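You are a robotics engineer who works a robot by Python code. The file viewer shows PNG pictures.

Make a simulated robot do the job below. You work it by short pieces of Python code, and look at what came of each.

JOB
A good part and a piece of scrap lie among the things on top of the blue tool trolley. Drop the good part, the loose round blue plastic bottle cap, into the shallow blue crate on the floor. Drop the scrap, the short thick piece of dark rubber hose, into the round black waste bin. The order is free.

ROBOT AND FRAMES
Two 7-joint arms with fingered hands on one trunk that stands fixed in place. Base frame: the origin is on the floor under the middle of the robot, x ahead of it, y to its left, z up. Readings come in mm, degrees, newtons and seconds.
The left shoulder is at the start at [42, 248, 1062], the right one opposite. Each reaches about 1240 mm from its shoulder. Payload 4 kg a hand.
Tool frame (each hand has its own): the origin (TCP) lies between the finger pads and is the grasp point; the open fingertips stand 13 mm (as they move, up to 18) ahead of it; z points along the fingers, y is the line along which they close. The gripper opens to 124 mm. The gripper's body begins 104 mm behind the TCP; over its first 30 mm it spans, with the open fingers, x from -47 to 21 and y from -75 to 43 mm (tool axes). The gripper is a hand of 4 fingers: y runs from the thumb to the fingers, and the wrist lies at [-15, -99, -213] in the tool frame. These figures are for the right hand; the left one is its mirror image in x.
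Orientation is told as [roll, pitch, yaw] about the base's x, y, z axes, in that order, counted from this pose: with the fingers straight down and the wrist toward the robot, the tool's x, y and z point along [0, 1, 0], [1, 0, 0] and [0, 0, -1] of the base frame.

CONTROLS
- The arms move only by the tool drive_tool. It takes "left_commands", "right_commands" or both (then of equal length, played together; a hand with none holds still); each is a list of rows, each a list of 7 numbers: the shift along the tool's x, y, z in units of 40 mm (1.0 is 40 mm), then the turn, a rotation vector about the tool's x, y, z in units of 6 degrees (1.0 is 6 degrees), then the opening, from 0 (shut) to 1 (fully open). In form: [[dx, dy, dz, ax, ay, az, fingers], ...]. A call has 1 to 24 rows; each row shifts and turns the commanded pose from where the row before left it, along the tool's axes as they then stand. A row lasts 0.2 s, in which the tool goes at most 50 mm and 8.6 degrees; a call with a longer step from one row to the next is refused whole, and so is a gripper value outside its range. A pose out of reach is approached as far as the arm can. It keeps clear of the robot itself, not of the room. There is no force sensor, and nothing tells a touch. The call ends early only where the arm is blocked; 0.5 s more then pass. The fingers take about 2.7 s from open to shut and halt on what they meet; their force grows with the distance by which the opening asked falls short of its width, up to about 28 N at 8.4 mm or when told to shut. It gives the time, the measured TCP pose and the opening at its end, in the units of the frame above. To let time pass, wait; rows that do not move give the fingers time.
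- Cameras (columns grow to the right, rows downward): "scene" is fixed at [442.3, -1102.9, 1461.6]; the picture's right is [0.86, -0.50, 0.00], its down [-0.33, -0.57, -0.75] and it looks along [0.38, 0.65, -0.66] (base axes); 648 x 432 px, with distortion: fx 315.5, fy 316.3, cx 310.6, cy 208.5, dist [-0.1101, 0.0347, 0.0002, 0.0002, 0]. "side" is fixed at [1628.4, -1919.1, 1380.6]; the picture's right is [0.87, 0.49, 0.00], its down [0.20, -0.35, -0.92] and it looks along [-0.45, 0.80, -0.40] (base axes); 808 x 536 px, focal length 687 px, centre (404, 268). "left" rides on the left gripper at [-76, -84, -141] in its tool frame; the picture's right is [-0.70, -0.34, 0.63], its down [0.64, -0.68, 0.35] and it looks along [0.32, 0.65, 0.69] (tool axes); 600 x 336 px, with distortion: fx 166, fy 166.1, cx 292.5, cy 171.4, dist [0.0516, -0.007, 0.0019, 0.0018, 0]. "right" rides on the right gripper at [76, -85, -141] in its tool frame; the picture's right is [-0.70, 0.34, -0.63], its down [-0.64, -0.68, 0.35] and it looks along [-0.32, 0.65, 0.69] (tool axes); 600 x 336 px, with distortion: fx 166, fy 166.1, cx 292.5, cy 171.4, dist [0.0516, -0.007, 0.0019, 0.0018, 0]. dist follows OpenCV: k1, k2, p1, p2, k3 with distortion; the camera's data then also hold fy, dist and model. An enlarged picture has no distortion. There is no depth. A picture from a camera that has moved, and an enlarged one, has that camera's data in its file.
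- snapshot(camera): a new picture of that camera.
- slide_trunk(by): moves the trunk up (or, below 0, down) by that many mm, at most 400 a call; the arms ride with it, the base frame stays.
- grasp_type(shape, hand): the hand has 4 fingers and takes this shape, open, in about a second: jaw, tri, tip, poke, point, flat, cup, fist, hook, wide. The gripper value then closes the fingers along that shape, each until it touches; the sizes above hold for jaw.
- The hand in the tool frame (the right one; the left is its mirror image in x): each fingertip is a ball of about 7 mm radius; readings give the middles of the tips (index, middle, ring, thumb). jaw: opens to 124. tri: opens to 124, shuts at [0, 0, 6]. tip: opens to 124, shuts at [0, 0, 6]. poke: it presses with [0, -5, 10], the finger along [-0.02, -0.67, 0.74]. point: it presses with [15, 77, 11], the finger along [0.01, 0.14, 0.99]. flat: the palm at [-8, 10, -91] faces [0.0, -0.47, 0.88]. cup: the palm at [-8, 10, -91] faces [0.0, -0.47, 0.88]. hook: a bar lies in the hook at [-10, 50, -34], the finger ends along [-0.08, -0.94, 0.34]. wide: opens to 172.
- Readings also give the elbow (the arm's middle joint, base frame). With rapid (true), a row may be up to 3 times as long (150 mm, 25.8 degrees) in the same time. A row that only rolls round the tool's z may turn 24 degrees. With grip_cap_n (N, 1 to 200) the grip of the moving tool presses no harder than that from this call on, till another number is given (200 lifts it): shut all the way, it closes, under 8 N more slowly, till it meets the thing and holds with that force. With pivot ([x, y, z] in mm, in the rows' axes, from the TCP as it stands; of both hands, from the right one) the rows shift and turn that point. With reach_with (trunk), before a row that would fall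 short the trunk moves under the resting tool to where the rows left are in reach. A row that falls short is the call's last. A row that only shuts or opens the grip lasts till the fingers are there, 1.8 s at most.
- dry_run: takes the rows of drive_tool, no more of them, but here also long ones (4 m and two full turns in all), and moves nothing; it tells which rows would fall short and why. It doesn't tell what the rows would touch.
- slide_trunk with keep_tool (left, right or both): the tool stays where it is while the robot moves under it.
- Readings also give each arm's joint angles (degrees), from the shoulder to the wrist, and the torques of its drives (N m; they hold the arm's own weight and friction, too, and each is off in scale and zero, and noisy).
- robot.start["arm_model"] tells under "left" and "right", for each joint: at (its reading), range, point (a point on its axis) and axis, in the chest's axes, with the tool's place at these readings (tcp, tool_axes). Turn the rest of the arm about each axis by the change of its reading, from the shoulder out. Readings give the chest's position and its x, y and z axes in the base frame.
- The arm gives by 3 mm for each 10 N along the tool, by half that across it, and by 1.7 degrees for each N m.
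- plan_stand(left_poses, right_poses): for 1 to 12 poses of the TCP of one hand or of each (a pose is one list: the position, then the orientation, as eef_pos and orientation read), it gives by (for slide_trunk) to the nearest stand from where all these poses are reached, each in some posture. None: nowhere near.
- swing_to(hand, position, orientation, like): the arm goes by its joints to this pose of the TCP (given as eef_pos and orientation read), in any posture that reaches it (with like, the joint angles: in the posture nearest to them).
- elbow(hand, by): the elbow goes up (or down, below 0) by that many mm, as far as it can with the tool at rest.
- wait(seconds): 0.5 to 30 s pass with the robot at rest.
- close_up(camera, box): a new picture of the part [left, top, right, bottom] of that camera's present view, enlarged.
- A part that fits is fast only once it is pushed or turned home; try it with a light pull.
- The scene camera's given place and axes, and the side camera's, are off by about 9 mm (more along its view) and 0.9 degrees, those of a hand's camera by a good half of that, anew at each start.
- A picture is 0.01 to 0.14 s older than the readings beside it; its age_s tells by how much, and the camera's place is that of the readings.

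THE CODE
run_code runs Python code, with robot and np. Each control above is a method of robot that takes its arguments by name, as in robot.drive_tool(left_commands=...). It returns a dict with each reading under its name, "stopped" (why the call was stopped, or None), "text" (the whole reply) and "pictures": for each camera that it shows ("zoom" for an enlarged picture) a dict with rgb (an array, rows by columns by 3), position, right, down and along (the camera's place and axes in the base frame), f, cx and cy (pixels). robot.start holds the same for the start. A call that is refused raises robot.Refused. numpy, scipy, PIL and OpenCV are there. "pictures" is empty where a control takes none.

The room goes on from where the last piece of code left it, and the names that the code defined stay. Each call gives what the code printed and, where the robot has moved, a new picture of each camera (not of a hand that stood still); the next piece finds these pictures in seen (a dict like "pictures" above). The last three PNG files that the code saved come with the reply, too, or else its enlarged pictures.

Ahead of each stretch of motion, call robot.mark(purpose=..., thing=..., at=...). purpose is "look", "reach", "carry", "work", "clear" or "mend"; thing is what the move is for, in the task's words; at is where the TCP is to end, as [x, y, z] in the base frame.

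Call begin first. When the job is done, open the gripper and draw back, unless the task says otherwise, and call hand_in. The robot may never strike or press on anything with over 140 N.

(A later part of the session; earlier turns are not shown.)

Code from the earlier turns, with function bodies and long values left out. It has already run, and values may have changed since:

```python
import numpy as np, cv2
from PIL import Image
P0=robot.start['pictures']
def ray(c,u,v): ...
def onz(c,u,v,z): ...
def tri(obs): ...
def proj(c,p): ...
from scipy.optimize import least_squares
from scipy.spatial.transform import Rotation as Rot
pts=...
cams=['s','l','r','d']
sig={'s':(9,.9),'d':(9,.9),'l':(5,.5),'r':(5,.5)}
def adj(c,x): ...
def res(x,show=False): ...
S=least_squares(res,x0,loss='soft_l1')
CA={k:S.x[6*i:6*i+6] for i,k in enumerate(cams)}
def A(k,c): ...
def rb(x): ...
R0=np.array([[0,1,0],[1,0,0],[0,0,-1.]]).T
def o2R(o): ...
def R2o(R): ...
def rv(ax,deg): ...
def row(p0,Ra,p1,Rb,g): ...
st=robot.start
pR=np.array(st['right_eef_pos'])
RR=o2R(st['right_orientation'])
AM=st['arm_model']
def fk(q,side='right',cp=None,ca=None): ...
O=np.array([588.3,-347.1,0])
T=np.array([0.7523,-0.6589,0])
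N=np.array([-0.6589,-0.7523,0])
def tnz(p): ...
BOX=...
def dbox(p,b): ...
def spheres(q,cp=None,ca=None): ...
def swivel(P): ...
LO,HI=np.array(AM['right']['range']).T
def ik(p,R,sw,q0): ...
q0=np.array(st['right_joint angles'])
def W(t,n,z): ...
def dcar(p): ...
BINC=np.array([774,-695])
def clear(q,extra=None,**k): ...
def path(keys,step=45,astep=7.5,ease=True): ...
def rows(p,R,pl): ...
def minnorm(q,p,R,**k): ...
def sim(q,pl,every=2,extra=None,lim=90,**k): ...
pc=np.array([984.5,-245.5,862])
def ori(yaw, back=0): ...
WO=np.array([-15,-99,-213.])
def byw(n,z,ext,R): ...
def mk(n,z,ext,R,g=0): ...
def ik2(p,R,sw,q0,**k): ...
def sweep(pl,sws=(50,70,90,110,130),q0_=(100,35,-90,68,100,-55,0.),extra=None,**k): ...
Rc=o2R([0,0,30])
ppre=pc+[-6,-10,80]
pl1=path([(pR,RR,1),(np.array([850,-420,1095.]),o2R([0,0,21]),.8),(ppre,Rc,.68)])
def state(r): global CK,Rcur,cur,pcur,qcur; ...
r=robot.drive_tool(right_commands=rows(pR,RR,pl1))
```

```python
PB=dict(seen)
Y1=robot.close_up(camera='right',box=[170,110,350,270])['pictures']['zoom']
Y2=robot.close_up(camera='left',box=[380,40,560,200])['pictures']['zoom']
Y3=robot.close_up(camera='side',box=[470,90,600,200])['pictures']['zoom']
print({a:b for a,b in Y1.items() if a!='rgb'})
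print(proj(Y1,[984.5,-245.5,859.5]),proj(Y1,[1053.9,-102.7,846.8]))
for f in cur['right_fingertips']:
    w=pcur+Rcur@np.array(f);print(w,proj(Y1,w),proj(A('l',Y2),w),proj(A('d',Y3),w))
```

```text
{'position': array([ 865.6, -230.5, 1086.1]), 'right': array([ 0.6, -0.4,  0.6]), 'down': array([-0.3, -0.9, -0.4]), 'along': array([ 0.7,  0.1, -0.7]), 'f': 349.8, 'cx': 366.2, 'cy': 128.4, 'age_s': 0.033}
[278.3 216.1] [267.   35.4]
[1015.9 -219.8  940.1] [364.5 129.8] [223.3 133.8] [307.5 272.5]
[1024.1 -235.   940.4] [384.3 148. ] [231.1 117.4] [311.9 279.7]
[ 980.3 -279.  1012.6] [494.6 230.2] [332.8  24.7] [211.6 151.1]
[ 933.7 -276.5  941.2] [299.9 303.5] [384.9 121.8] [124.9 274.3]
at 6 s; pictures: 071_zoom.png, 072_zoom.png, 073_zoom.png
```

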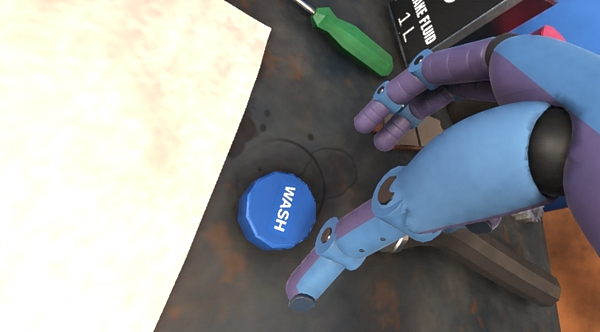

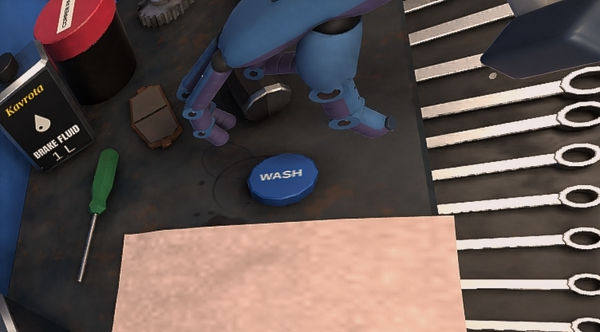

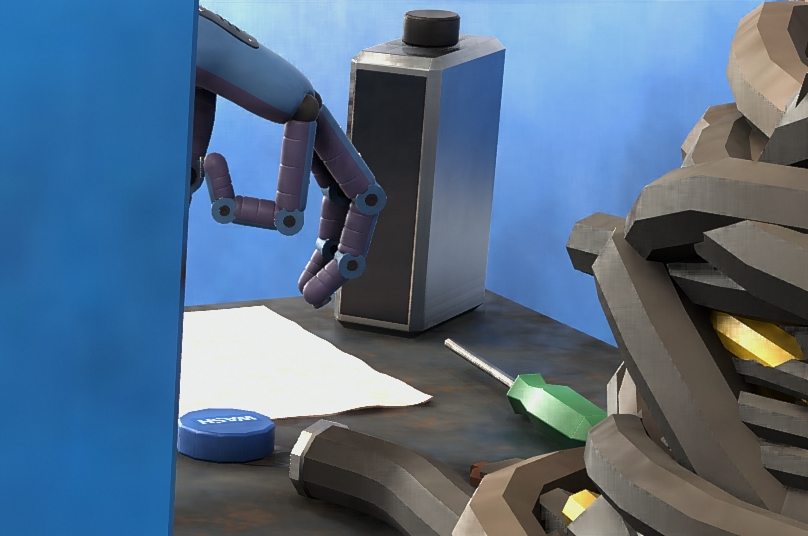

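```python
Y4=robot.close_up(camera='scene',box=[270,90,390,170])['pictures']['zoom']
Rr0=np.array([P0['right'][k] for k in('right','down','along')]).T
def adj2(k,c,x):
    if k=='r':
        M=np.array([c[a] for a in('right','down','along')]).T@Rr0.T
        x=np.r_[M@x[:3],M@x[3:6]]
    return adj(c,x)
tips=[pcur+Rcur@np.array(f) for f in cur['right_fingertips']]
known=[(tips[0],[('r',Y1,365,122),('l',Y2,219,137),('d',Y3,313,283)]),(tips[1],[('r',Y1,385,140),('l',Y2,228,120),('d',Y3,317,291)]),(tips[3],[('r',Y1,301,298),('l',Y2,385,125)])]
pts['cap']+=[('r',Y1,280,210)];pts['paperBR']+=[('r',Y1,271,29)];pts['sdtip']+=[('r',PB['right'],221,79)];pts['paperFR']+=[('r',PB['right'],180,291)];pts['paperBL']+=[('r',PB['right'],53,2)]
pts.pop('cr1');names=list(pts)
def res(x,show=False):
    r=[]
    for i,k in enumerate(cams):
        r+=list(x[6*i:6*i+3]/(sig[k][0]/1.5))+list(x[6*i+3:6*i+6]/(sig[k][1]/1.5))
    L=[(n,x[24+3*j:27+3*j],pts[n]) for j,n in enumerate(names)]+[('tip',p,o) for p,o in known]
    for n,p,ob in L:
        ee=[]
        for k,c,u,v in ob:
            i=cams.index(k);e=proj(adj2(k,c,x[6*i:6*i+6]),p)-[u,v];r+=list(e/1.5);ee.append((k,e.round(1).tolist()))
        if show:print(n,p.round(1),ee)
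    return np.array(r)
def solve():
    global CA,S
    x0=np.concatenate([np.zeros(24)]+[tri([o[1:] for o in pts[n]])[0] for n in names])
    S=least_squares(res,x0,loss='soft_l1');res(S.x,True);print(S.x[:24].reshape(4,6).round(2))
    CA={k:S.x[6*i:6*i+6] for i,k in enumerate(cams)}
def A(k,c): return adj2(k,c,CA[k])
solve()
for t_ in tips: print(proj(A('s',Y4),t_))
```

```text
cap [ 982.2 -246.1  865.2] [('s', [-0.7, 0.3]), ('l', [1.0, 0.6]), ('r', [0.1, -1.1]), ('d', [0.9, 0.5]), ('r', [1.1, 0.3])]
gear [1320.8 -383.5  875.3] [('s', [0.5, -0.5]), ('l', [1.6, 1.7]), ('r', [0.0, -0.2])]
sdtip [1032.4  -26.7  866.2] [('s', [1.4, -0.9]), ('l', [-0.5, 0.4]), ('d', [-0.4, 0.3]), ('r', [-0.9, -0.0])]
trFR [1226.5 -589.3  846.2] [('s', [0.2, -1.2]), ('r', [-0.7, 2.3])]
paperBR [1051.8 -105.   853.7] [('s', [-0.3, -0.4]), ('l', [0.1, -0.6]), ('d', [0.2, 0.3]), ('r', [-0.4, -0.0])]
paperFR [ 877.3 -287.5  848.5] [('s', [-0.4, 0.1]), ('l', [-1.1, -0.5]), ('r', [0.7, -0.1]), ('r', [-6.0, 9.7])]
paperBL [886.8  54.5 851.4] [('l', [0.5, 1.6]), ('d', [0.5, -0.5]), ('r', [-0.1, 0.9])]
cr2 [ 780.1 -421.7   95.8] [('s', [0.0, -0.0]), ('r', [-0.0, 0.0])]
cr3 [ 488.6 -462.8   95.5] [('s', [-0.1, 1.6]), ('r', [-0.2, -1.1]), ('d', [0.4, -0.6])]
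cr4 [ 460.5 -265.8   93.6] [('s', [0.1, -0.4]), ('r', [0.0, 0.4]), ('d', [0.0, 0.1])]
d1L [ 627.3 -303.1  769.2] [('s', [0.5, -0.4]), ('r', [-0.3, 0.5])]
d1R [1074.7 -699.2  770.4] [('s', [-0.2, 0.5]), ('r', [0.5, -1.1])]
d2L [ 587.6 -346.2  619.4] [('s', [0.3, -0.1]), ('r', [-0.1, 0.3])]
d2R [1038.8 -742.5  618. ] [('s', [-0.3, 0.4]), ('r', [0.6, -1.3])]
pad [1170.6 -238.4  856. ] [('s', [-0.3, 0.3]), ('l', [-0.3, -0.4])]
w1 [ 718.9 -250.2  708.8] [('s', [0.6, -0.1]), ('r', [1.1, -0.4]), ('l', [0.0, 4.1])]
red [1303.1 -252.   983.4] [('s', [-0.4, 0.7]), ('l', [-1.0, -0.9])]
jug [1219.2 -726.8  795.7] [('s', [-0.1, 0.6]), ('d', [0.1, -0.1])]
hoseA [1056.4 -298.2  867.3] [('s', [-0.1, 0.2]), ('l', [-0.3, -0.7]), ('r', [-0.8, 0.2])]
tip [1015.9 -219.8  940.1] [('r', [0.3, 0.6]), ('l', [2.7, -0.5]), ('d', [-0.9, 0.2])]
tip [1024.1 -235.   940.4] [('r', [0.0, 0.9]), ('l', [1.4, 0.2]), ('d', [-0.5, -0.6])]
tip [ 933.7 -276.5  941.2] [('r', [0.2, -5.6]), ('l', [-2.4, -0.3])]
[[-2.4  0.6 11.1 -0.  -1.1  0.6]
 [ 2.7 -1.4  1.3  0.1 -0.1 -0.2]
 [-3.3 -2.5 -0.8  0.2  0.1 -0. ]
 [-2.8  2.4 -3.7 -0.1 -0.5 -0.1]]
[301.9 216.8]
[323.8 222.9]
[308.9 161.6]
[239.6 279.2]
at 6 s; pictures: 074_zoom.png
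```

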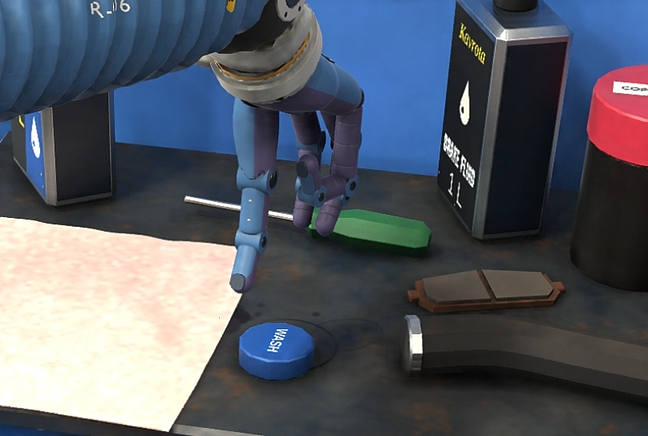

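```python
BOX['trolley']=([-10,-620,0],[650,-228,850])
for k in('dr1','dr2','h1','h2'):BOX[k][1][2]+=5
pg=np.array([982.3,-246.2,868.]);Rc=o2R([0,0,30])
pl=[(pcur+(pg-pcur)*np.array([min(1,s*1.5),min(1,s*1.5),s]),Rc,.62) for s in (.3,.65,.9,1)]
sim(qcur,pl,every=1,**CK)
rw=rows(pcur,Rcur,pl);d=robot.dry_run(right_commands=rw)['text'];print(d)
if d.startswith('every'):
    r=robot.drive_tool(right_commands=rw);state(r)
    Y5=robot.close_up(camera='side',box=[470,130,580,210])['pictures']['zoom']
    Y6=robot.close_up(camera='left',box=[400,80,500,170])['pictures']['zoom']
    Y7=robot.close_up(camera='scene',box=[285,115,375,175])['pictures']['zoom']
```

```text
0 [ 979. -250.  922.] [-58. 147.  56.  70. 118. -41.  -3.] 0 sw 118 el [ 468. -505. 1219.] {'trolley': 81}
1 [ 982. -246.  895.] [-60. 147.  56.  70. 116. -40.  -2.] 0 sw 118 el [ 474. -504. 1205.] {'trolley': 54}
2 [ 982. -246.  876.] [-61. 147.  56.  70. 116. -38.  -2.] 0 sw 118 el [ 477. -503. 1197.] {'trolley': 35}
3 [ 982. -246.  868.] [-62. 147.  56.  70. 116. -38.  -2.] 0 sw 118 el [ 478. -503. 1194.] {'trolley': 28}
every row is in reach
right fingertips at the last pose, as now bent (base frame): [[1022.0, -216.0, 863.0], [1031.0, -231.0, 863.0], [987.0, -273.0, 936.0], [941.0, -273.0, 865.0]]
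None
time_s: 7.8
left_eef_pos: [876.6, 3.6, 1140.5]
right_eef_pos: [983.9, -247.3, 867.7]
right_orientation: [-0.2, 0.2, 30.4]
right_opening: 77.6
right_shape: tri
right_fingertips: [[8.4, 44.6, 6.0], [-9.6, 46.1, 4.5], [-24.0, -10.2, -66.3], [-0.3, -46.9, 4.4]]
right_joint angles: [-63.3, 146.3, 58.8, 70.2, 111.7, -39.2, -0.7]
right_joint torques: [53.45, 4.6, 15.0, -7.27, -0.08, 0.23, 0.15]
right_elbow: [475.5, -508.6, 1188.2]
right joints allow a turn about the tool's z of: [30.0, -10.0]
trunk travel left (down, up): [-225.0, 253.0]
chest position: [8.4, -1.5, 1071.1]
chest axes: [[0.988, 0.0003, -0.1543], [0.0, 1.0, 0.0019], [0.1543, -0.0019, 0.988]]
fk [ 979.9 -243.1  876. ] sw 116 ext 860.0 {'trolley': 36}
at 8 s; pictures: scene, right, side, 077_zoom.png, 078_zoom.png, 079_zoom.png
```

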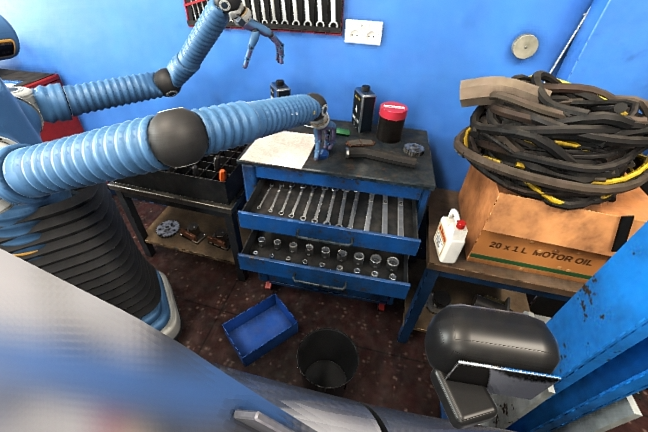

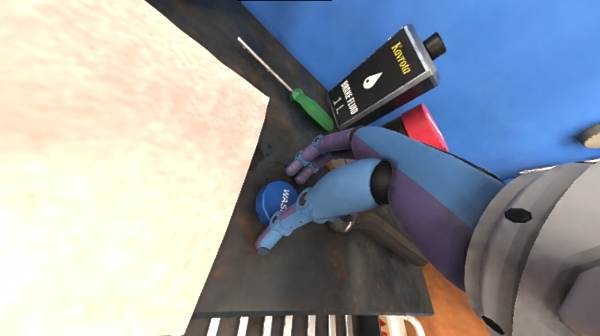

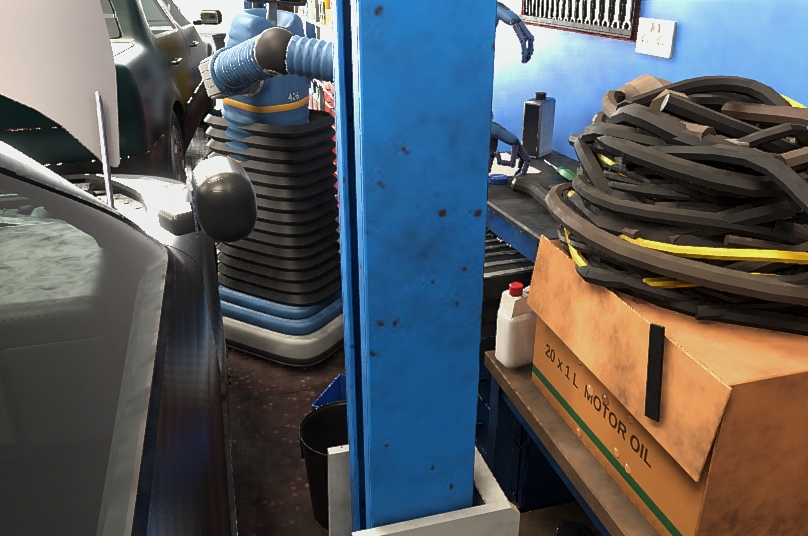

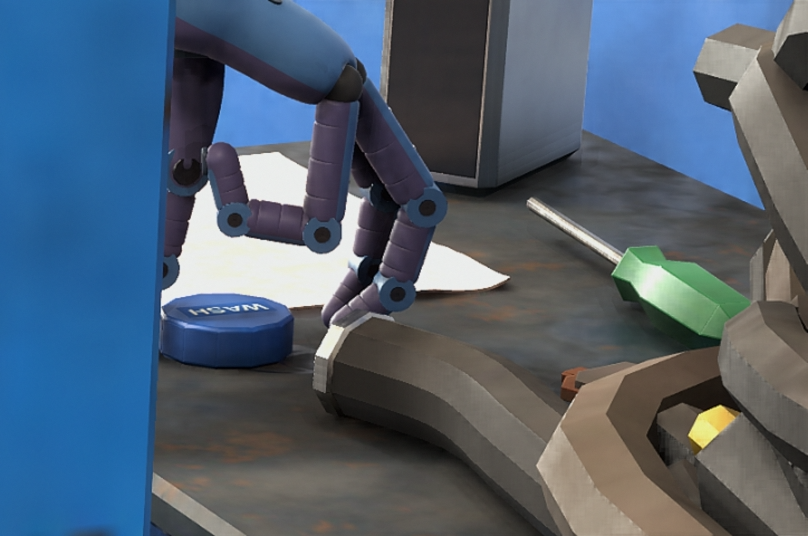

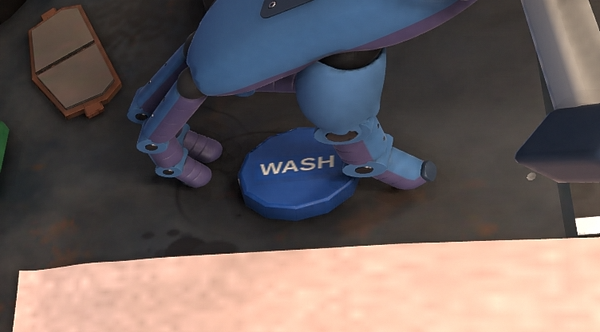

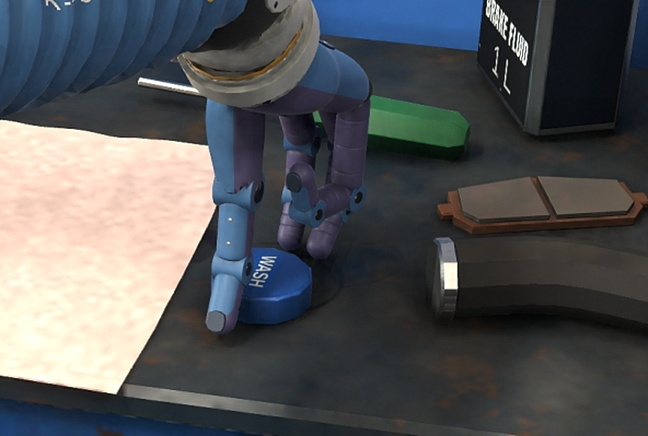

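```python
def tl(p): return Rcur.T@(np.array(p)-pcur)
for n,ob in {'thumbIP':[(A('l',Y6),366,166),(A('s',Y7),232,270)],'thumbtip':[(A('l',Y6),421,175),(A('s',Y7),222,319)],'cap':[(A('l',Y6),298,166),(A('s',Y7),264,273),(A('d',Y5),227,309)],'index':[(A('l',Y6),197,174),(A('s',Y7),290,240),(A('d',Y5),335,311)]}.items():
    p,e=tri(ob);print(n,p,e,tl(p))
for f in cur['right_fingertips']:print(pcur+Rcur@np.array(f))
```

```text
thumbIP [ 957.5 -256.2  878.5] [1.6, 1.6] [  5.6 -27.3 -10.7]
thumbtip [ 943.4 -271.3  862.2] [1.5, 1.5] [ -0.2 -47.1   5.7]
cap [ 983.5 -246.6  865.7] [1.0, 0.9, 1.2] [0.8 0.  2. ]
index [1018.5 -217.2  862.1] [2.3, 1.8, 1.9] [ 8.5 45.1  5.4]
[1018.1 -217.5  861.5]
[1028.5 -232.3  863.1]
[ 987.3 -272.8  934.1]
[ 943.6 -271.3  863.5]
at 8 s; pictures: none, as the robot has not moved
```

```python
Y8=robot.close_up(camera='right',box=[230,150,350,270])['pictures']['zoom']
Y9=robot.close_up(camera='left',box=[430,100,490,150])['pictures']['zoom']
a=np.hstack([cv2.resize(im[150:290,220:400],None,fx=3,fy=3,interpolation=cv2.INTER_CUBIC) for im in (P0['right']['rgb'],PB['right']['rgb'],seen['right']['rgb'])])
Image.fromarray(Y8['rgb']).save('a.png');Image.fromarray(Y9['rgb']).save('b.png');Image.fromarray(a).save('c.png')
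```

```text
at 8 s; pictures: a.png, b.png, c.png
```

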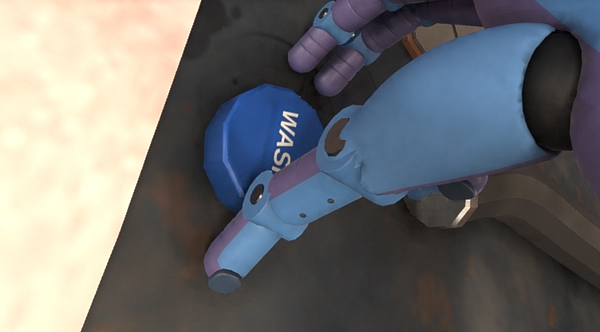

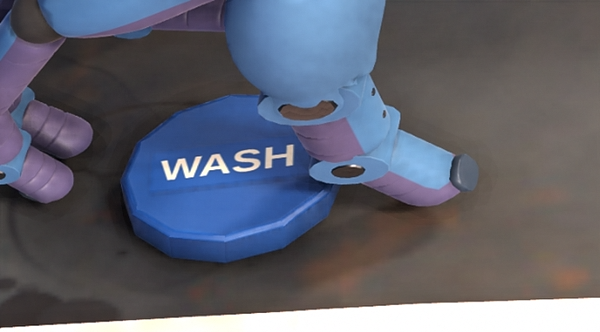

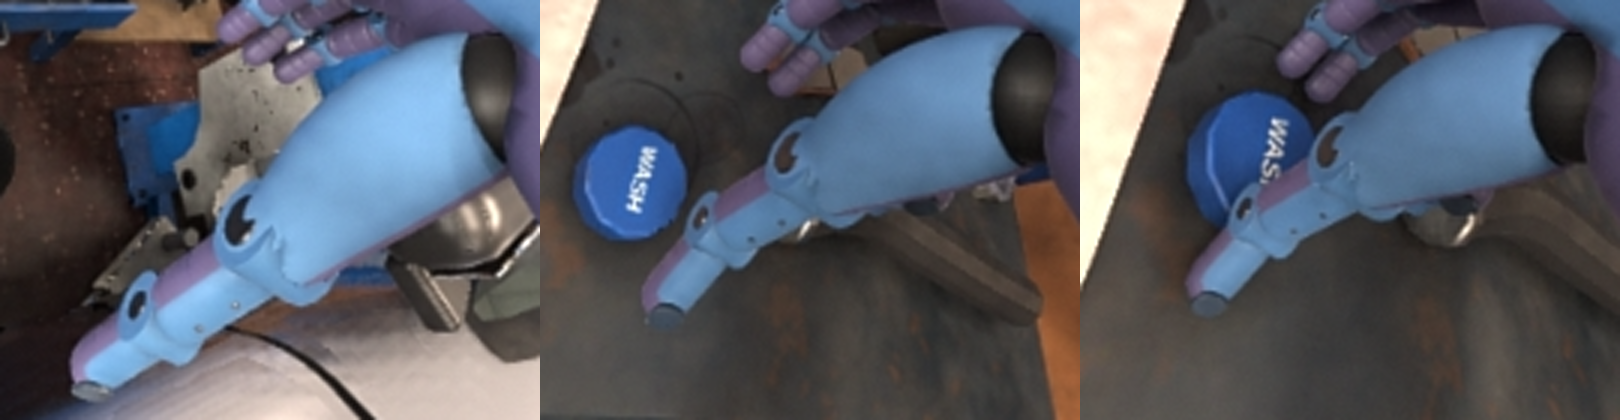

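```python
for n,ob in {'IP':[(A('r',Y8),258,194),(A('l',Y9),349,171)],'MCP':[(A('r',Y8),337,136),(A('l',Y9),308,110)],'nail':[(A('r',Y8),225,281),(A('l',Y9),466,173)],'index':[(A('r',Y8),303,57),(A('l',Y9),50,180)],'cap':[(A('r',Y8),278,143),(A('l',Y9),229,160)]}.items():
    p,e=tri(ob);print(n,p,e,tl(p))
def onx(c,u,v,x,pc_=None,Rc_=None):
    pc_=pcur if pc_ is None else pc_;Rc_=Rcur if Rc_ is None else Rc_
    o,d=ray(c,u,v);o=Rc_.T@(o-pc_);d=Rc_.T@d;return o+d*(x-o[0])/d[0]
c=A('r',seen['right'])
for name,ip,mcp,nail in (('124',(137,303),(240,220),(92,391)),('84',(702-540,216),(787-540,153),(666-540,317)),('78',(1245-1080,209),(1328-1080,147),(1208-1080,304))):
    print(name,[onx(c,220+(u-1)/3,150+(v-1)/3,x).round(1).tolist() for (u,v),x in ((mcp,12),(ip,10),(nail,0))])
```

```text
IP [ 951.5 -250.   886.8] [0.2, 0.2] [ 14.  -29.4 -19. ]
MCP [ 956.5 -242.1  923.2] [0.1, 0.1] [ 18.2 -21.2 -55.5]
nail [ 937.4 -269.1  872.9] [0.2, 0.2] [  4.7 -51.2  -5. ]
index [1017.9 -214.9  864.7] [0.4, 0.4] [10.8 45.7  2.8]
cap [ 980.6 -242.6  871.8] [1.8, 1.8] [ 5.7 -0.5 -4.1]
124 [[12.0, -36.7, -52.3], [10.0, -53.7, -18.9], [0.0, -70.9, 3.4]]
84 [[12.0, -15.8, -45.4], [10.0, -27.9, -11.1], [0.0, -52.2, 2.8]]
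78 [[12.0, -13.6, -44.9], [10.0, -25.5, -11.0], [0.0, -48.4, 5.1]]
at 8 s; pictures: none, as the robot has not moved
```

```python
c=A('d',Y5)
for n,uv,x in (('thumb IP',(162,271),-8),('thumb MCP',(186,171),-8),('mid DIP',(397,294),-17),('mid PIP',(427,207),-17),('cap right top',(292,312),0),('cap right bottom',(292,345),0),('cap top c',(227,309),0)):
    print(n,onx(c,*uv,x))
c=A('s',Y7)
for n,uv,x in (('thumb IP',(248,268),-8),('thumb MCP',(258,191),-8),('nail',(216,321),0)):
    print(n,onx(c,*uv,x))
print(tl(tri([(A('s',Y7),248,268),(A('d',Y5),162,271)])[0]),tl(tri([(A('s',Y7),258,191),(A('d',Y5),186,171)])[0]))
```

```text
thumb IP [ -8.  -29.2 -16.4]
thumb MCP [ -8.  -22.2 -56.5]
mid DIP [-17.   62.5 -10. ]
mid PIP [-17.   71.5 -44.9]
cap right top [-0.  24.7  2.4]
cap right bottom [ 0.  25.7 15.9]
cap top c [ 0.  -1.2  1.2]
thumb IP [ -8.  -33.  -19.9]
thumb MCP [ -8.  -25.5 -59.4]
nail [  0.  -50.2   4.5]
[ -5.6 -28.6 -16.3] [ -5.9 -21.6 -56.4]
at 8 s; pictures: none, as the robot has not moved
```

```python
r=robot.drive_tool(right_commands=[[0.5/40,-4/40,3/40,0,0,0,.585],[0,0,0,0,0,0,0.]],grip_cap_n=10);state(r)
Y5=robot.close_up(camera='side',box=[480,150,550,200])['pictures']['zoom']
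Y6=robot.close_up(camera='left',box=[420,95,490,155])['pictures']['zoom']
Y7=robot.close_up(camera='scene',box=[295,125,355,170])['pictures']['zoom']
```

```text
None
time_s: 9.7
left_eef_pos: [876.6, 3.7, 1140.5]
right_eef_pos: [981.2, -249.0, 864.8]
right_orientation: [-0.2, 0.3, 30.4]
right_opening: 53.7
right_shape: tri
right_fingertips: [[10.3, 33.7, 5.0], [-8.6, 33.9, 5.5], [-24.4, -9.5, -74.4], [0.0, -34.2, 7.5]]
right_joint angles: [-63.1, 145.8, 58.5, 71.1, 111.4, -38.9, -0.2]
right_joint torques: [51.96, 6.08, 14.68, -8.26, 0.4, 0.49, -0.04]
right_elbow: [471.9, -513.2, 1187.9]
right joints allow a turn about the tool's z of: [30.0, -10.0]
trunk travel left (down, up): [-230.0, 248.0]
chest position: [8.4, -1.5, 1071.1]
chest axes: [[0.988, 0.0003, -0.1543], [0.0, 1.0, 0.0018], [0.1543, -0.0018, 0.988]]
fk [ 975.4 -245.1  873.7] sw 116 ext 856.0 {'trolley': 33}
at 10 s; pictures: scene, right, side, 084_zoom.png, 085_zoom.png, 086_zoom.png
```

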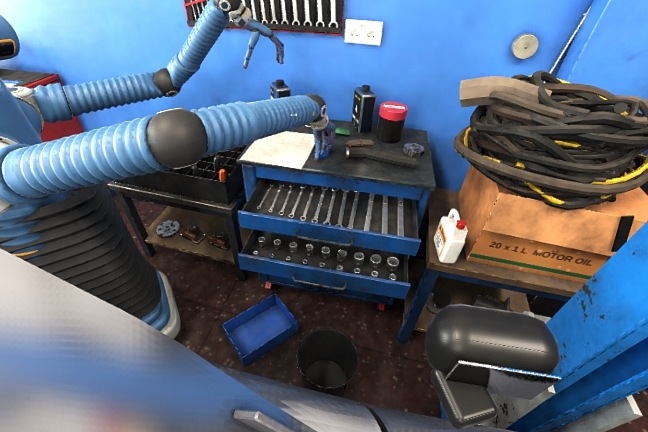

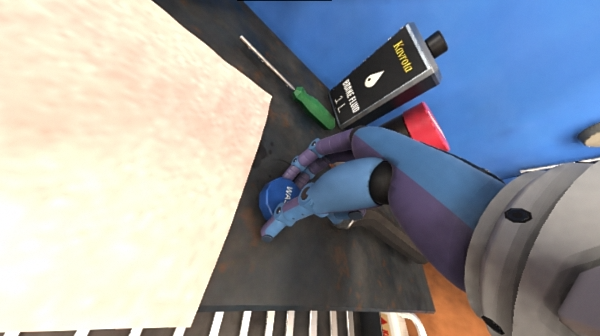

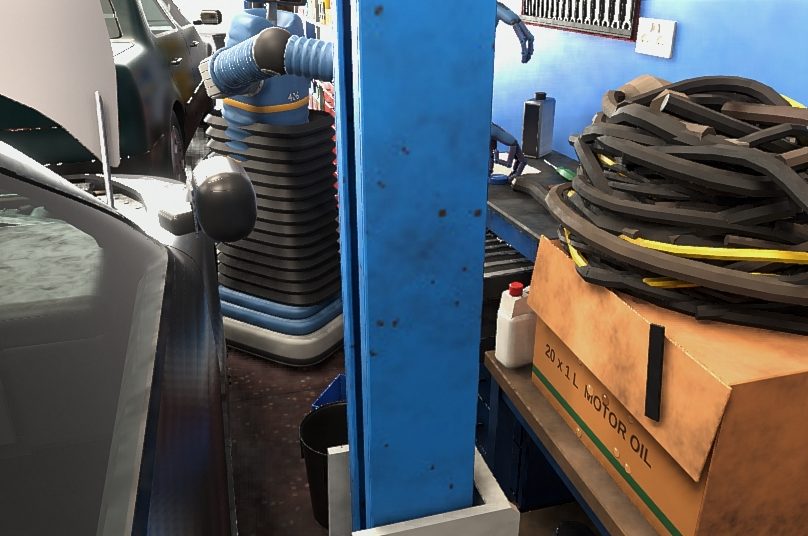

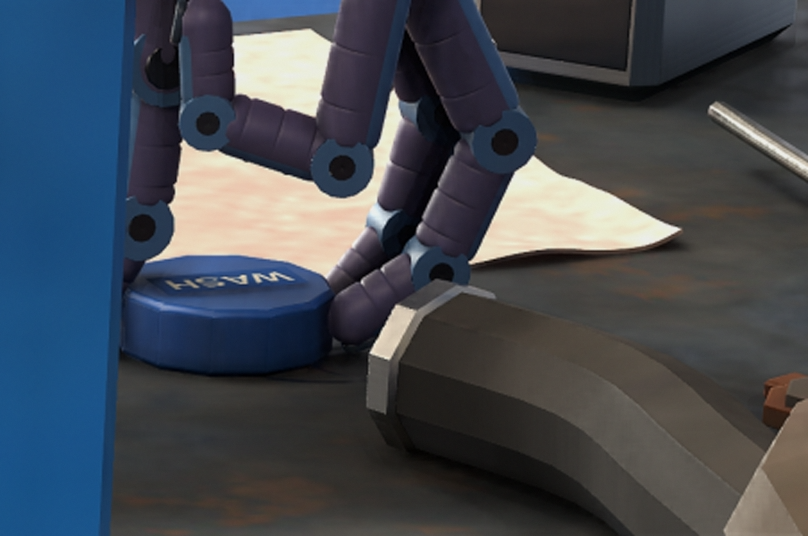

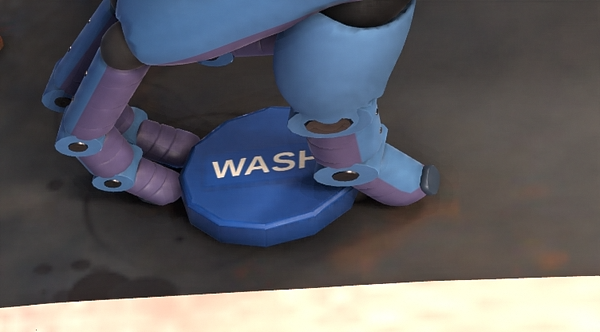

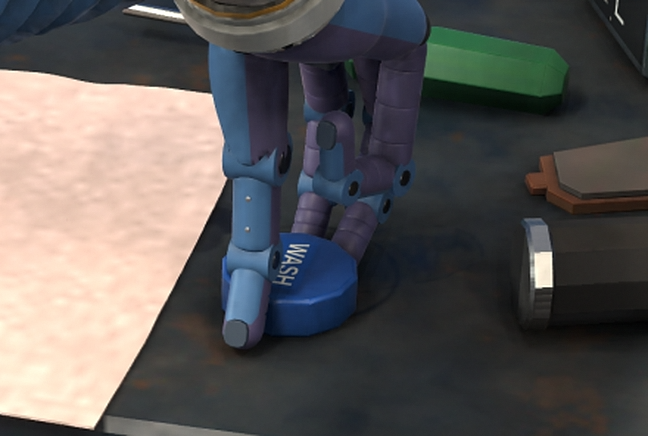

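```python
robot.mark(purpose='carry',thing='blue bottle cap',at=[570,-375,85])
pl=[(pcur+np.array(d),Rcur,0.) for d in ([0,0,10],[-3,-4,32],[-10,-14,55])]
sim(qcur,pl,every=1,**CK)
r=robot.drive_tool(right_commands=rows(pcur,Rcur,pl));state(r);print(r['right_fingertips'])
Y5=robot.close_up(camera='side',box=[475,130,555,200])['pictures']['zoom']
Y7=robot.close_up(camera='scene',box=[285,110,365,170])['pictures']['zoom']
```

```text
0 [ 981. -249.  875.] [-64. 146.  59.  69. 113. -40.  -2.] 0 sw 115 el [ 476. -509. 1186.] {'trolley': 34}
1 [ 978. -253.  897.] [-62. 146.  60.  70. 113. -41.  -2.] 0 sw 115 el [ 471. -513. 1196.] {'trolley': 56}
2 [ 971. -263.  920.] [-61. 144.  60.  71. 113. -43.  -2.] 0 sw 114 el [ 461. -523. 1207.] {'trolley': 79}
None
time_s: 10.9
left_eef_pos: [876.8, 4.0, 1140.1]
right_eef_pos: [968.7, -263.7, 920.4]
right_orientation: [-0.2, 0.2, 30.4]
right_opening: 53.6
right_shape: tri
right_fingertips: [[7.8, 34.2, 5.0], [-8.6, 33.9, 5.5], [-24.6, -5.8, -79.4], [0.0, -34.2, 7.5]]
right_joint angles: [-59.3, 143.9, 59.1, 72.7, 112.4, -42.4, -0.7]
right_joint torques: [51.28, 5.68, 14.84, -7.7, 0.52, 0.46, 0.01]
right_elbow: [455.6, -529.3, 1215.4]
right joints allow a turn about the tool's z of: [50.0, -30.0]
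trunk travel left (down, up): [-230.0, 248.0]
chest position: [8.3, -1.6, 1071.0]
chest axes: [[0.988, 0.0005, -0.1543], [-0.0002, 1.0, 0.002], [0.1543, -0.0019, 0.988]]
fk [ 964.2 -259.1  928.6] sw 114 ext 849.0 {'trolley': 88}
[[7.8, 34.2, 5.0], [-8.6, 33.9, 5.5], [-24.6, -5.8, -79.4], [0.0, -34.2, 7.5]]
at 11 s; pictures: scene, right, side, 089_zoom.png, 090_zoom.png
```

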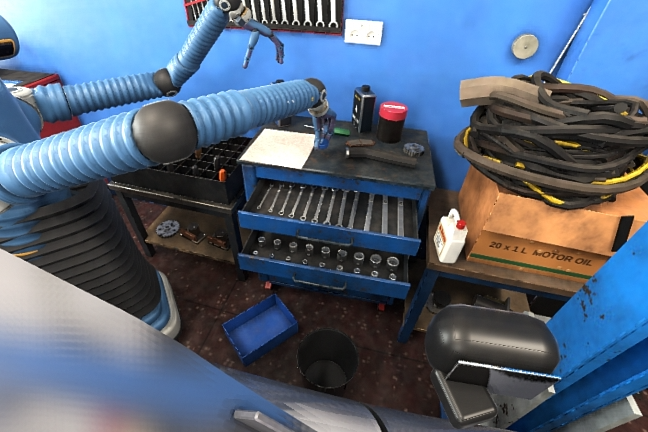

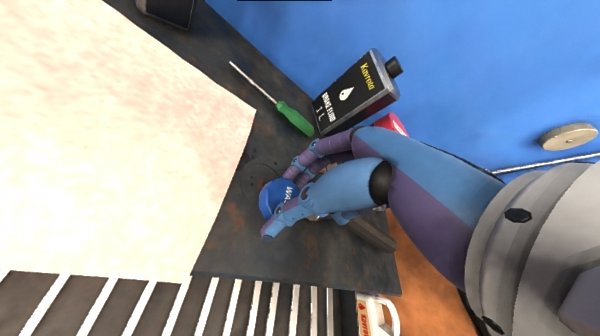

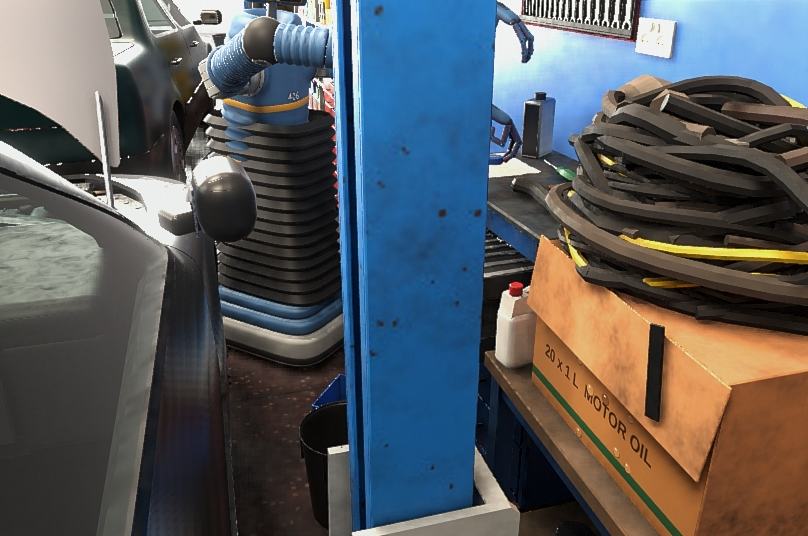

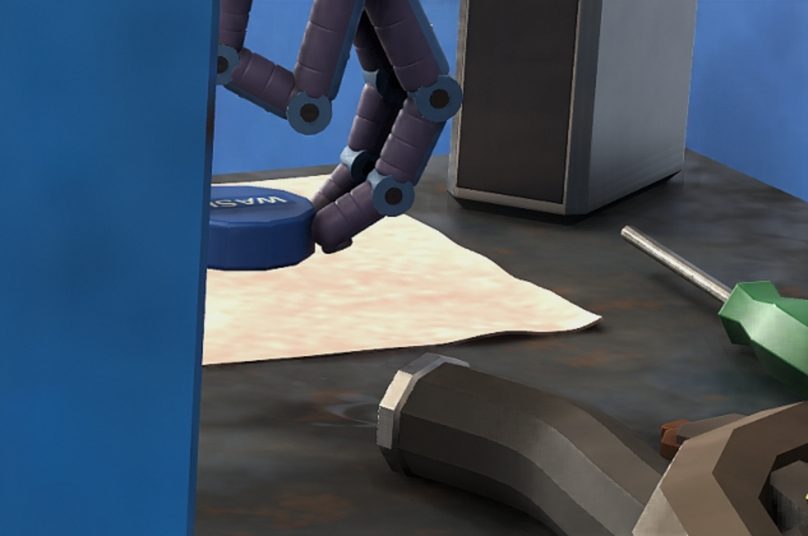

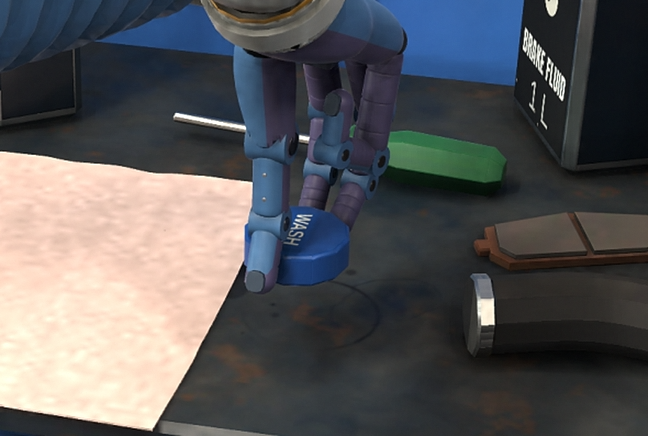

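```python
import time
m_=AM['right'];PT=np.array(m_['point']);AXS=np.array(m_['axis']);AXS/=np.linalg.norm(AXS,axis=1)[:,None];AT=np.array(m_['at'])
KS=np.array([[[0,-a[2],a[1]],[a[2],0,-a[0]],[-a[1],a[0],0]] for a in AXS]);K2=KS@KS
TCP0=np.array(m_['tcp']);TAX=Rot.from_matrix(np.array(m_['tool_axes']).T).as_matrix()
def fkb(Q,cp,ca):
    Q=np.atleast_2d(Q);n=len(Q);R=np.tile(Rot.from_matrix(np.array(ca).T).as_matrix(),(n,1,1));t=np.tile(cp+np.array([3,-3,-8.]),(n,1));P=np.zeros((n,7,3));AX=np.zeros((n,7,3))
    a=np.radians(Q-AT);s=np.sin(a);c=1-np.cos(a)
    for i in range(7):
        P[:,i]=R@PT[i]+t;AX[:,i]=R@AXS[i]
        R=R@(np.eye(3)+s[:,i,None,None]*KS[i]+c[:,i,None,None]*K2[i]);t=P[:,i]-R@PT[i]
    return R@TCP0+t,R@TAX,P,AX
HS=np.array([[-15,-66,-170,46],[-12,-25,-115,45],[76,-85,-141,30],[-10,30,-80,35],[0,-35,-70,28],[-8,55,-35,28],[0,0,0,42]],float)
def sphb(p,R,P,HS=HS):
    L=[];r=[]
    for s in np.linspace(.25,1,6):L.append(P[:,1]+(P[:,3]-P[:,1])*s);r.append(62)
    for s in np.linspace(.1,1,9):L.append(P[:,3]+(P[:,5]-P[:,3])*s);r.append(58-6*s)
    for h in HS:L.append(p+R@h[:3]);r.append(h[3])
    return np.stack(L,1),np.array(r)
def clearb(S,r):
    c={n:(dbox(S,b)-r).min(1) for n,b in BOX.items()};c['car']=(dcar(S)-r).min(1)
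    d=np.linalg.norm(S[...,:2]-BINC,axis=-1);c['bin']=(np.hypot(d-119,np.maximum(S[...,2]-268,0))-r).min(1)
    return c
def stepb(Q,p,R,CK,it=3):
    for _ in range(it):
        pp,Rr,P,AX=fkb(Q,**CK);E=R@Rr.transpose(0,2,1)
        e=np.concatenate([p-pp,150*np.stack([E[:,2,1]-E[:,1,2],E[:,0,2]-E[:,2,0],E[:,1,0]-E[:,0,1]],1)],1)
        J=np.concatenate([np.cross(AX,pp[:,None]-P),300*AX],2).transpose(0,2,1)
        dq=(J.transpose(0,2,1)@np.linalg.solve(J@J.transpose(0,2,1)+25*np.eye(6),e[...,None]))[...,0]
        Q=Q+np.clip(np.degrees(dq),-10,10)
    return Q,np.linalg.norm(e,axis=1)
def orib(yaw,back=0,side=0):
    yaw=np.atleast_1d(yaw).astype(float);z=np.zeros_like(yaw)
    return (Rot.from_rotvec(np.radians(-(back+z))[:,None]*N+np.radians(side+z)[:,None]*T)*Rot.from_rotvec(np.radians(yaw)[:,None]*[0,0,1])).as_matrix()@R0
def Wb(a): return O+a[...,0:1]*T+a[...,1:2]*N+a[...,2:3]*np.array([0,0,1.])
def bez(C,n):
    from scipy.special import comb
    k=C.shape[1]-1;u=np.linspace(0,1,n)[:,None];i=np.arange(k+1)[None];B=comb(k,i)*u**i*(1-u)**(k-i);return np.einsum('nk,bkd->bnd',B,C)
def cma(f,x0,s0,it=60,lam=200,seed=0):
    rng=np.random.default_rng(seed);n=len(x0);mu=lam//5;w=np.log(mu+.5)-np.log(np.arange(1,mu+1));w/=w.sum();m=np.zeros(n);C=np.eye(n);best=(1e18,x0)
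    for g in range(it):
        Y=rng.standard_normal((lam,n))@np.linalg.cholesky(C+1e-9*np.eye(n)).T;X=x0+(m+Y)*s0;F=np.nan_to_num(f(X),nan=1e9);o=np.argsort(F)[:mu]
        if F[o[0]]<best[0]:best=(F[o[0]],X[o[0]].copy())
        m=m+w@Y[o];C=.8*C+.2*(Y[o].T*w)@Y[o]
    return best
print(fkb(qcur,**CK)[0],pcur,tnz(pcur))
# x: V(t,n,z,yaw), qb(7), 2 control points (t,n,z,yaw,back,side), end (x,y,yaw,back,side)
def pose2x(p,R):
    zt=R[:,2];ax=np.cross([0,0,-1.],zt);sn=np.linalg.norm(ax,axis=1,keepdims=True)+1e-9;v=ax/sn*np.arctan2(sn,-zt[:,2:3])
    Ry=Rot.from_rotvec(-v).as_matrix()@R@R0.T
    return np.c_[tnz(p),np.degrees(np.arctan2(Ry[:,1,0],Ry[:,0,0])),-np.degrees(v@N),np.degrees(v@T)]
def follow(Q,X,CK):
    Qs=[];Es=[]
    for j in range(X.shape[1]):
        Q,e=stepb(Q,Wb(X[:,j]),orib(X[:,j,3],X[:,j,4],X[:,j,5]),CK);Qs.append(Q);Es.append(e)
    return np.stack(Qs,1),np.stack(Es,1)
xs=pose2x(pcur[None],Rcur[None])[0]
def build(X):
    b=len(X);V=np.c_[X[:,:4],np.zeros((b,2))];X1=bez(np.stack([np.tile(xs,(b,1)),V],1),12)
    Q1,E1=follow(np.tile(qcur,(b,1)),X1,CK);qb=X[:,4:11]
    Q2=Q1[:,-1:]+(qb-Q1[:,-1])[:,None]*np.linspace(0,1,12)[None,:,None]
    p,R,_,_=fkb(qb,**CK);xb=pose2x(p,R)
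    e=np.c_[tnz(np.c_[X[:,23:25],np.full(b,85.)]),X[:,25:28]];e0=e.copy();e0[:,2]+=110
    X3=bez(np.stack([xb,X[:,11:17],X[:,17:23],e0,e],1),20);Q3,E3=follow(qb,X3,CK)
    return Q1,Q2,Q3,X1,X3,np.c_[E1,E3]
def cost(X,show=False):
    b=len(X);Q1,Q2,Q3,X1,X3,E=build(X);Q=np.concatenate([Q1,Q2,Q3],1);n=Q.shape[1]
    p,R,P,_=fkb(Q.reshape(-1,7),**CK);c=clearb(*sphb(p,R,P));p=p.reshape(b,n,3)
    f=np.linalg.norm(np.diff(p,axis=1),axis=2).sum(1)
    Rr=R.reshape(b,n,3,3);f+=1.2*np.degrees(np.arccos(np.clip(((Rr[:,1:]*Rr[:,:-1]).sum((2,3))-1)/2,-1,1))).sum(1)
    for k,v in c.items():
        need={'car':55,'hood':90,'mirror':70,'trolley':25}.get(k,50);v=v.reshape(b,n).copy()
        if k=='bin':need=45
        v[:,12:24]-=25
        f+=.3*(np.maximum(need-v.min(1),0)**2)
    mg=np.minimum(Q[:,12:]-LO,HI-Q[:,12:]).min(1);f+=4*(np.maximum(8-mg,0)**2).sum(1)
    f+=4*np.maximum(28-Q[:,:,3].min(1),0)**2+2*np.maximum(22-np.abs(Q[:,:,5]).min(1),0)**2+np.maximum(E.max(1)-3,0)*20
    f+=.02*((X[:,23]-585)**2+2*(X[:,24]+365)**2)+.15*(X3[:,:,4]**2+X3[:,:,5]**2).max(1)
    if show:
        for j in range(0,n):
            if j%2==0 or j in(11,23,n-1):print(j,tnz(p[0,j]).round(),pose2x(p[0,j][None],Rr[0,j][None])[0,3:].round(),Q[0,j].round(),P[j,3].round(),{k:int(v[j]) for k,v in c.items() if v[j]<100})
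    return f
x0=np.array([240,60,930,0, 136,70,-138,96,60,-53,60, 300,190,520,-30,0,0, 150,170,280,-30,0,0, 560,-380,-30,0,0.])
s0=np.array([30,40,20,12, 6,4,4,4,10,6,12, 40,25,40,15,6,6, 40,25,40,15,6,6, 15,10,15,6,6.])
t0=time.time();best=cma(cost,x0,s0,it=90,lam=160);print(time.time()-t0,best[0]);print(best[1].round());cost(best[1][None],True)
```

```text
[[ 967.2 -262.1  920.6]] [ 968.7 -263.7  920.4] [ 231.2 -313.4  920.4]
46.0931134223938 1296.7974085099531
[  82.   88.  865.   22.  125.   89. -131.  128.   55.  -50.   46.   48.  146.  643.  -12.   -0.   -5.   40.   79.  250.   -5.    0.   -3.  583.
 -367.   -6.   -0.   -4.]
0 [ 231. -313.  920.] [30. -0. -0.] [-60. 144.  60.  72. 113. -43.  -2.] [ 460. -528. 1205.] {'trolley': 28}
2 [ 204. -240.  910.] [29. -0. -0.] [-54. 136.  55.  85. 107. -40.   6.] [ 407. -587. 1221.] {'trolley': 18, 'dr1': 96}
4 [ 177. -167.  900.] [27. -0. -0.] [-49. 128.  50.  96. 101. -39.  12.] [ 350. -637. 1226.] {'trolley': 36, 'dr1': 86}
6 [150. -94. 890.] [26. -0. -0.] [-44. 120.  46. 106.  95. -40.  17.] [ 286. -684. 1214.] {'trolley': 86, 'dr1': 76}
8 [123. -21. 880.] [24. -0. -0.] [-39. 111.  43. 114.  89. -43.  19.] [ 215. -726. 1181.] {'dr1': 71}
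10 [ 96.  52. 870.] [23. -0. -0.] [-33.  99.  41. 121.  84. -50.  18.] [ 135. -758. 1120.] {}
11 [ 82.  88. 865.] [22. -0.  0.] [-31.  92.  40. 124.  82. -54.  17.] [  93. -767. 1075.] {}
12 [ 82.  88. 865.] [22. -0.  0.] [-31.  92.  40. 124.  82. -54.  17.] [  93. -767. 1075.] {}
14 [ 85. 101. 840.] [18. -0. -1.] [ -2.  91.   9. 125.  77. -54.  22.] [  84. -768. 1072.] {}
16 [ 83. 107. 813.] [14. -1. -1.] [ 26.  91. -22. 126.  72. -53.  27.] [  80. -768. 1064.] {}
18 [ 79. 108. 788.] [11. -1. -1.] [ 54.  90. -53. 126.  67. -52.  33.] [  81. -768. 1057.] {}
20 [ 73. 105. 765.] [ 9. -1. -1.] [ 82.  90. -84. 127.  62. -51.  38.] [  85. -768. 1053.] {'dr1': 98}
22 [ 67. 105. 745.] [ 7. -0. -1.] [ 111.   89. -115.  128.   57.  -50.   43.] [  90. -767. 1054.] {'dr1': 96, 'h1': 99}
23 [ 65. 106. 736.] [ 6.  0. -1.] [ 125.   89. -131.  128.   55.  -50.   46.] [  92. -767. 1057.] {'dr1': 98}
24 [ 65. 106. 736.] [ 6.  0. -1.] [ 125.   89. -131.  128.   55.  -50.   46.] [  92. -767. 1057.] {'dr1': 98}
26 [ 58. 117. 680.] [-0.  0. -2.] [ 120.   87. -135.  128.   43.  -50.   60.] [ 108. -766. 1058.] {'dr2': 86, 'car': 88}
28 [ 52. 116. 600.] [-4.  1. -3.] [ 113.   80. -139.  125.   30.  -47.   77.] [ 161. -756. 1062.] {'dr2': 57, 'h2': 90, 'car': 70}
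30 [ 46. 106. 509.] [-6.  1. -3.] [ 102.   72. -139.  119.   17.  -45.   94.] [ 233. -734. 1043.] {'dr2': 48, 'h2': 89, 'hood': 87, 'car': 59}
32 [ 39.  92. 418.] [-6.  1. -3.] [  90.   64. -136.  111.    8.  -45.  106.] [ 294. -702.  998.] {'dr2': 48, 'hood': 98, 'car': 53}
34 [ 32.  74. 335.] [-6.  1. -3.] [  81.   56. -133.  102.    2.  -44.  114.] [ 335. -665.  941.] {'dr2': 69, 'car': 55}
36 [ 25.  56. 262.] [-6.  1. -3.] [  73.   50. -131.   93.   -1.  -43.  120.] [ 359. -627.  886.] {'dr2': 79, 'car': 55}
38 [ 19.  40. 202.] [-6.  1. -3.] [  68.   44. -129.   85.   -3.  -41.  123.] [ 371. -590.  838.] {'dr2': 92, 'car': 63}
40 [ 13.  27. 152.] [-6.  1. -3.] [  63.   39. -128.   77.   -5.  -39.  126.] [ 375. -556.  798.] {'car': 76}
42 [ 10.  20. 107.] [-6.  1. -3.] [  59.   35. -127.   69.   -7.  -36.  129.] [ 372. -525.  762.] {'car': 85}
43 [ 9. 19. 85.] [-6.  1. -3.] [  57.   33. -126.   64.   -8.  -35.  130.] [ 367. -509.  743.] {'car': 88}
at 11 s; pictures: none, as the robot has not moved
```

```python
def simb(q,pl,every=2,HS_=None,lim=100,quiet=False):
    Q=np.array(q,float)[None];out=[]
    p0,Ra,_,_=fkb(Q,**CK);p0=p0[0];Ra=Ra[0]
    for i,(p,R,g) in enumerate(pl):
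        for s in(.34,.67,1):
            Ri=Ra@Rot.from_rotvec(s*Rot.from_matrix(Ra.T@R).as_rotvec()).as_matrix()
            Q,e=stepb(Q,(p0+(p-p0)*s)[None],Ri[None],CK,it=4)
        p0,Ra=p,R;out.append(Q[0]);pp,Rr,P,_=fkb(Q,**CK);c=clearb(*sphb(pp,Rr,P,HS if HS_ is None else HS_))
        if not quiet and(i%every==0 or i==len(pl)-1):print(i,tnz(p).round(),Q[0].round(),round(e[0]),P[0,3].round(),{k:int(v[0]) for k,v in c.items() if v[0]<lim})
    return np.array(out)
pV=W(85,92,872);RV=ori(21)
plV=path([(pcur,Rcur,0),(W(185,-190,918),ori(28),0),(pV,RV,0)],step=42)
Qv=simb(qcur,plV);rw=rows(pcur,Rcur,plV);d=robot.dry_run(right_commands=rw)['text'];print(d)
if d.startswith('every'):
    r=robot.drive_tool(right_commands=rw);state(r)
```

```text
0 [ 224. -295.  920.] [-58. 142.  58.  76. 112. -42.   0.] 0 [ 447. -544. 1211.] {'trolley': 28}
2 [ 196. -221.  919.] [-52. 134.  54.  88. 106. -40.   7.] 0 [ 390. -602. 1226.] {'trolley': 27}
4 [ 169. -147.  916.] [-47. 126.  50.  99. 100. -40.  13.] 0 [ 329. -652. 1227.] {'trolley': 62}
6 [143. -73. 907.] [-42. 117.  46. 108.  94. -42.  17.] 0 [ 262. -698. 1209.] {'dr1': 93}
8 [117.   1. 894.] [-37. 107.  44. 116.  88. -47.  19.] 0 [ 190. -738. 1166.] {'dr1': 92}
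10 [ 91.  74. 877.] [-32.  95.  42. 123.  83. -53.  18.] 0 [ 111. -764. 1095.] {}
11 [ 85.  92. 872.] [-32.  91.  43. 124.  82. -56.  17.] 0 [  91. -767. 1072.] {}
every row is in reach
right fingertips at the last pose, as now bent (base frame): [[621.0, -451.0, 867.0], [627.0, -467.0, 867.0], [595.0, -496.0, 951.0], [560.0, -483.0, 865.0]]
None
time_s: 13.8
left_eef_pos: [876.9, 4.0, 1140.3]
right_eef_pos: [592.9, -471.5, 870.4]
right_orientation: [0.1, -0.2, 20.7]
right_opening: 53.5
right_shape: tri
right_fingertips: [[8.5, 33.2, 5.6], [-8.9, 32.9, 5.1], [-24.6, -5.8, -79.4], [0.0, -34.2, 7.5]]
right_joint angles: [-31.3, 92.0, 41.8, 124.3, 81.1, -54.9, 18.4]
right_joint torques: [18.54, 27.19, 15.29, -2.04, 0.2, 0.31, -0.08]
right_elbow: [87.8, -765.7, 1080.4]
right joints allow a turn about the tool's z of: [150.0, -190.0]
trunk travel left (down, up): [-230.0, 248.0]
chest position: [7.0, -3.0, 1070.8]
chest axes: [[0.9882, 0.0006, -0.1528], [-0.0001, 1.0, 0.0036], [0.1529, -0.0035, 0.9882]]
fk [ 589.8 -466.9  877.9] sw 90 ext 533.0 {'dr1': 144, 'hood': 129}
at 14 s; pictures: scene, right, side
```

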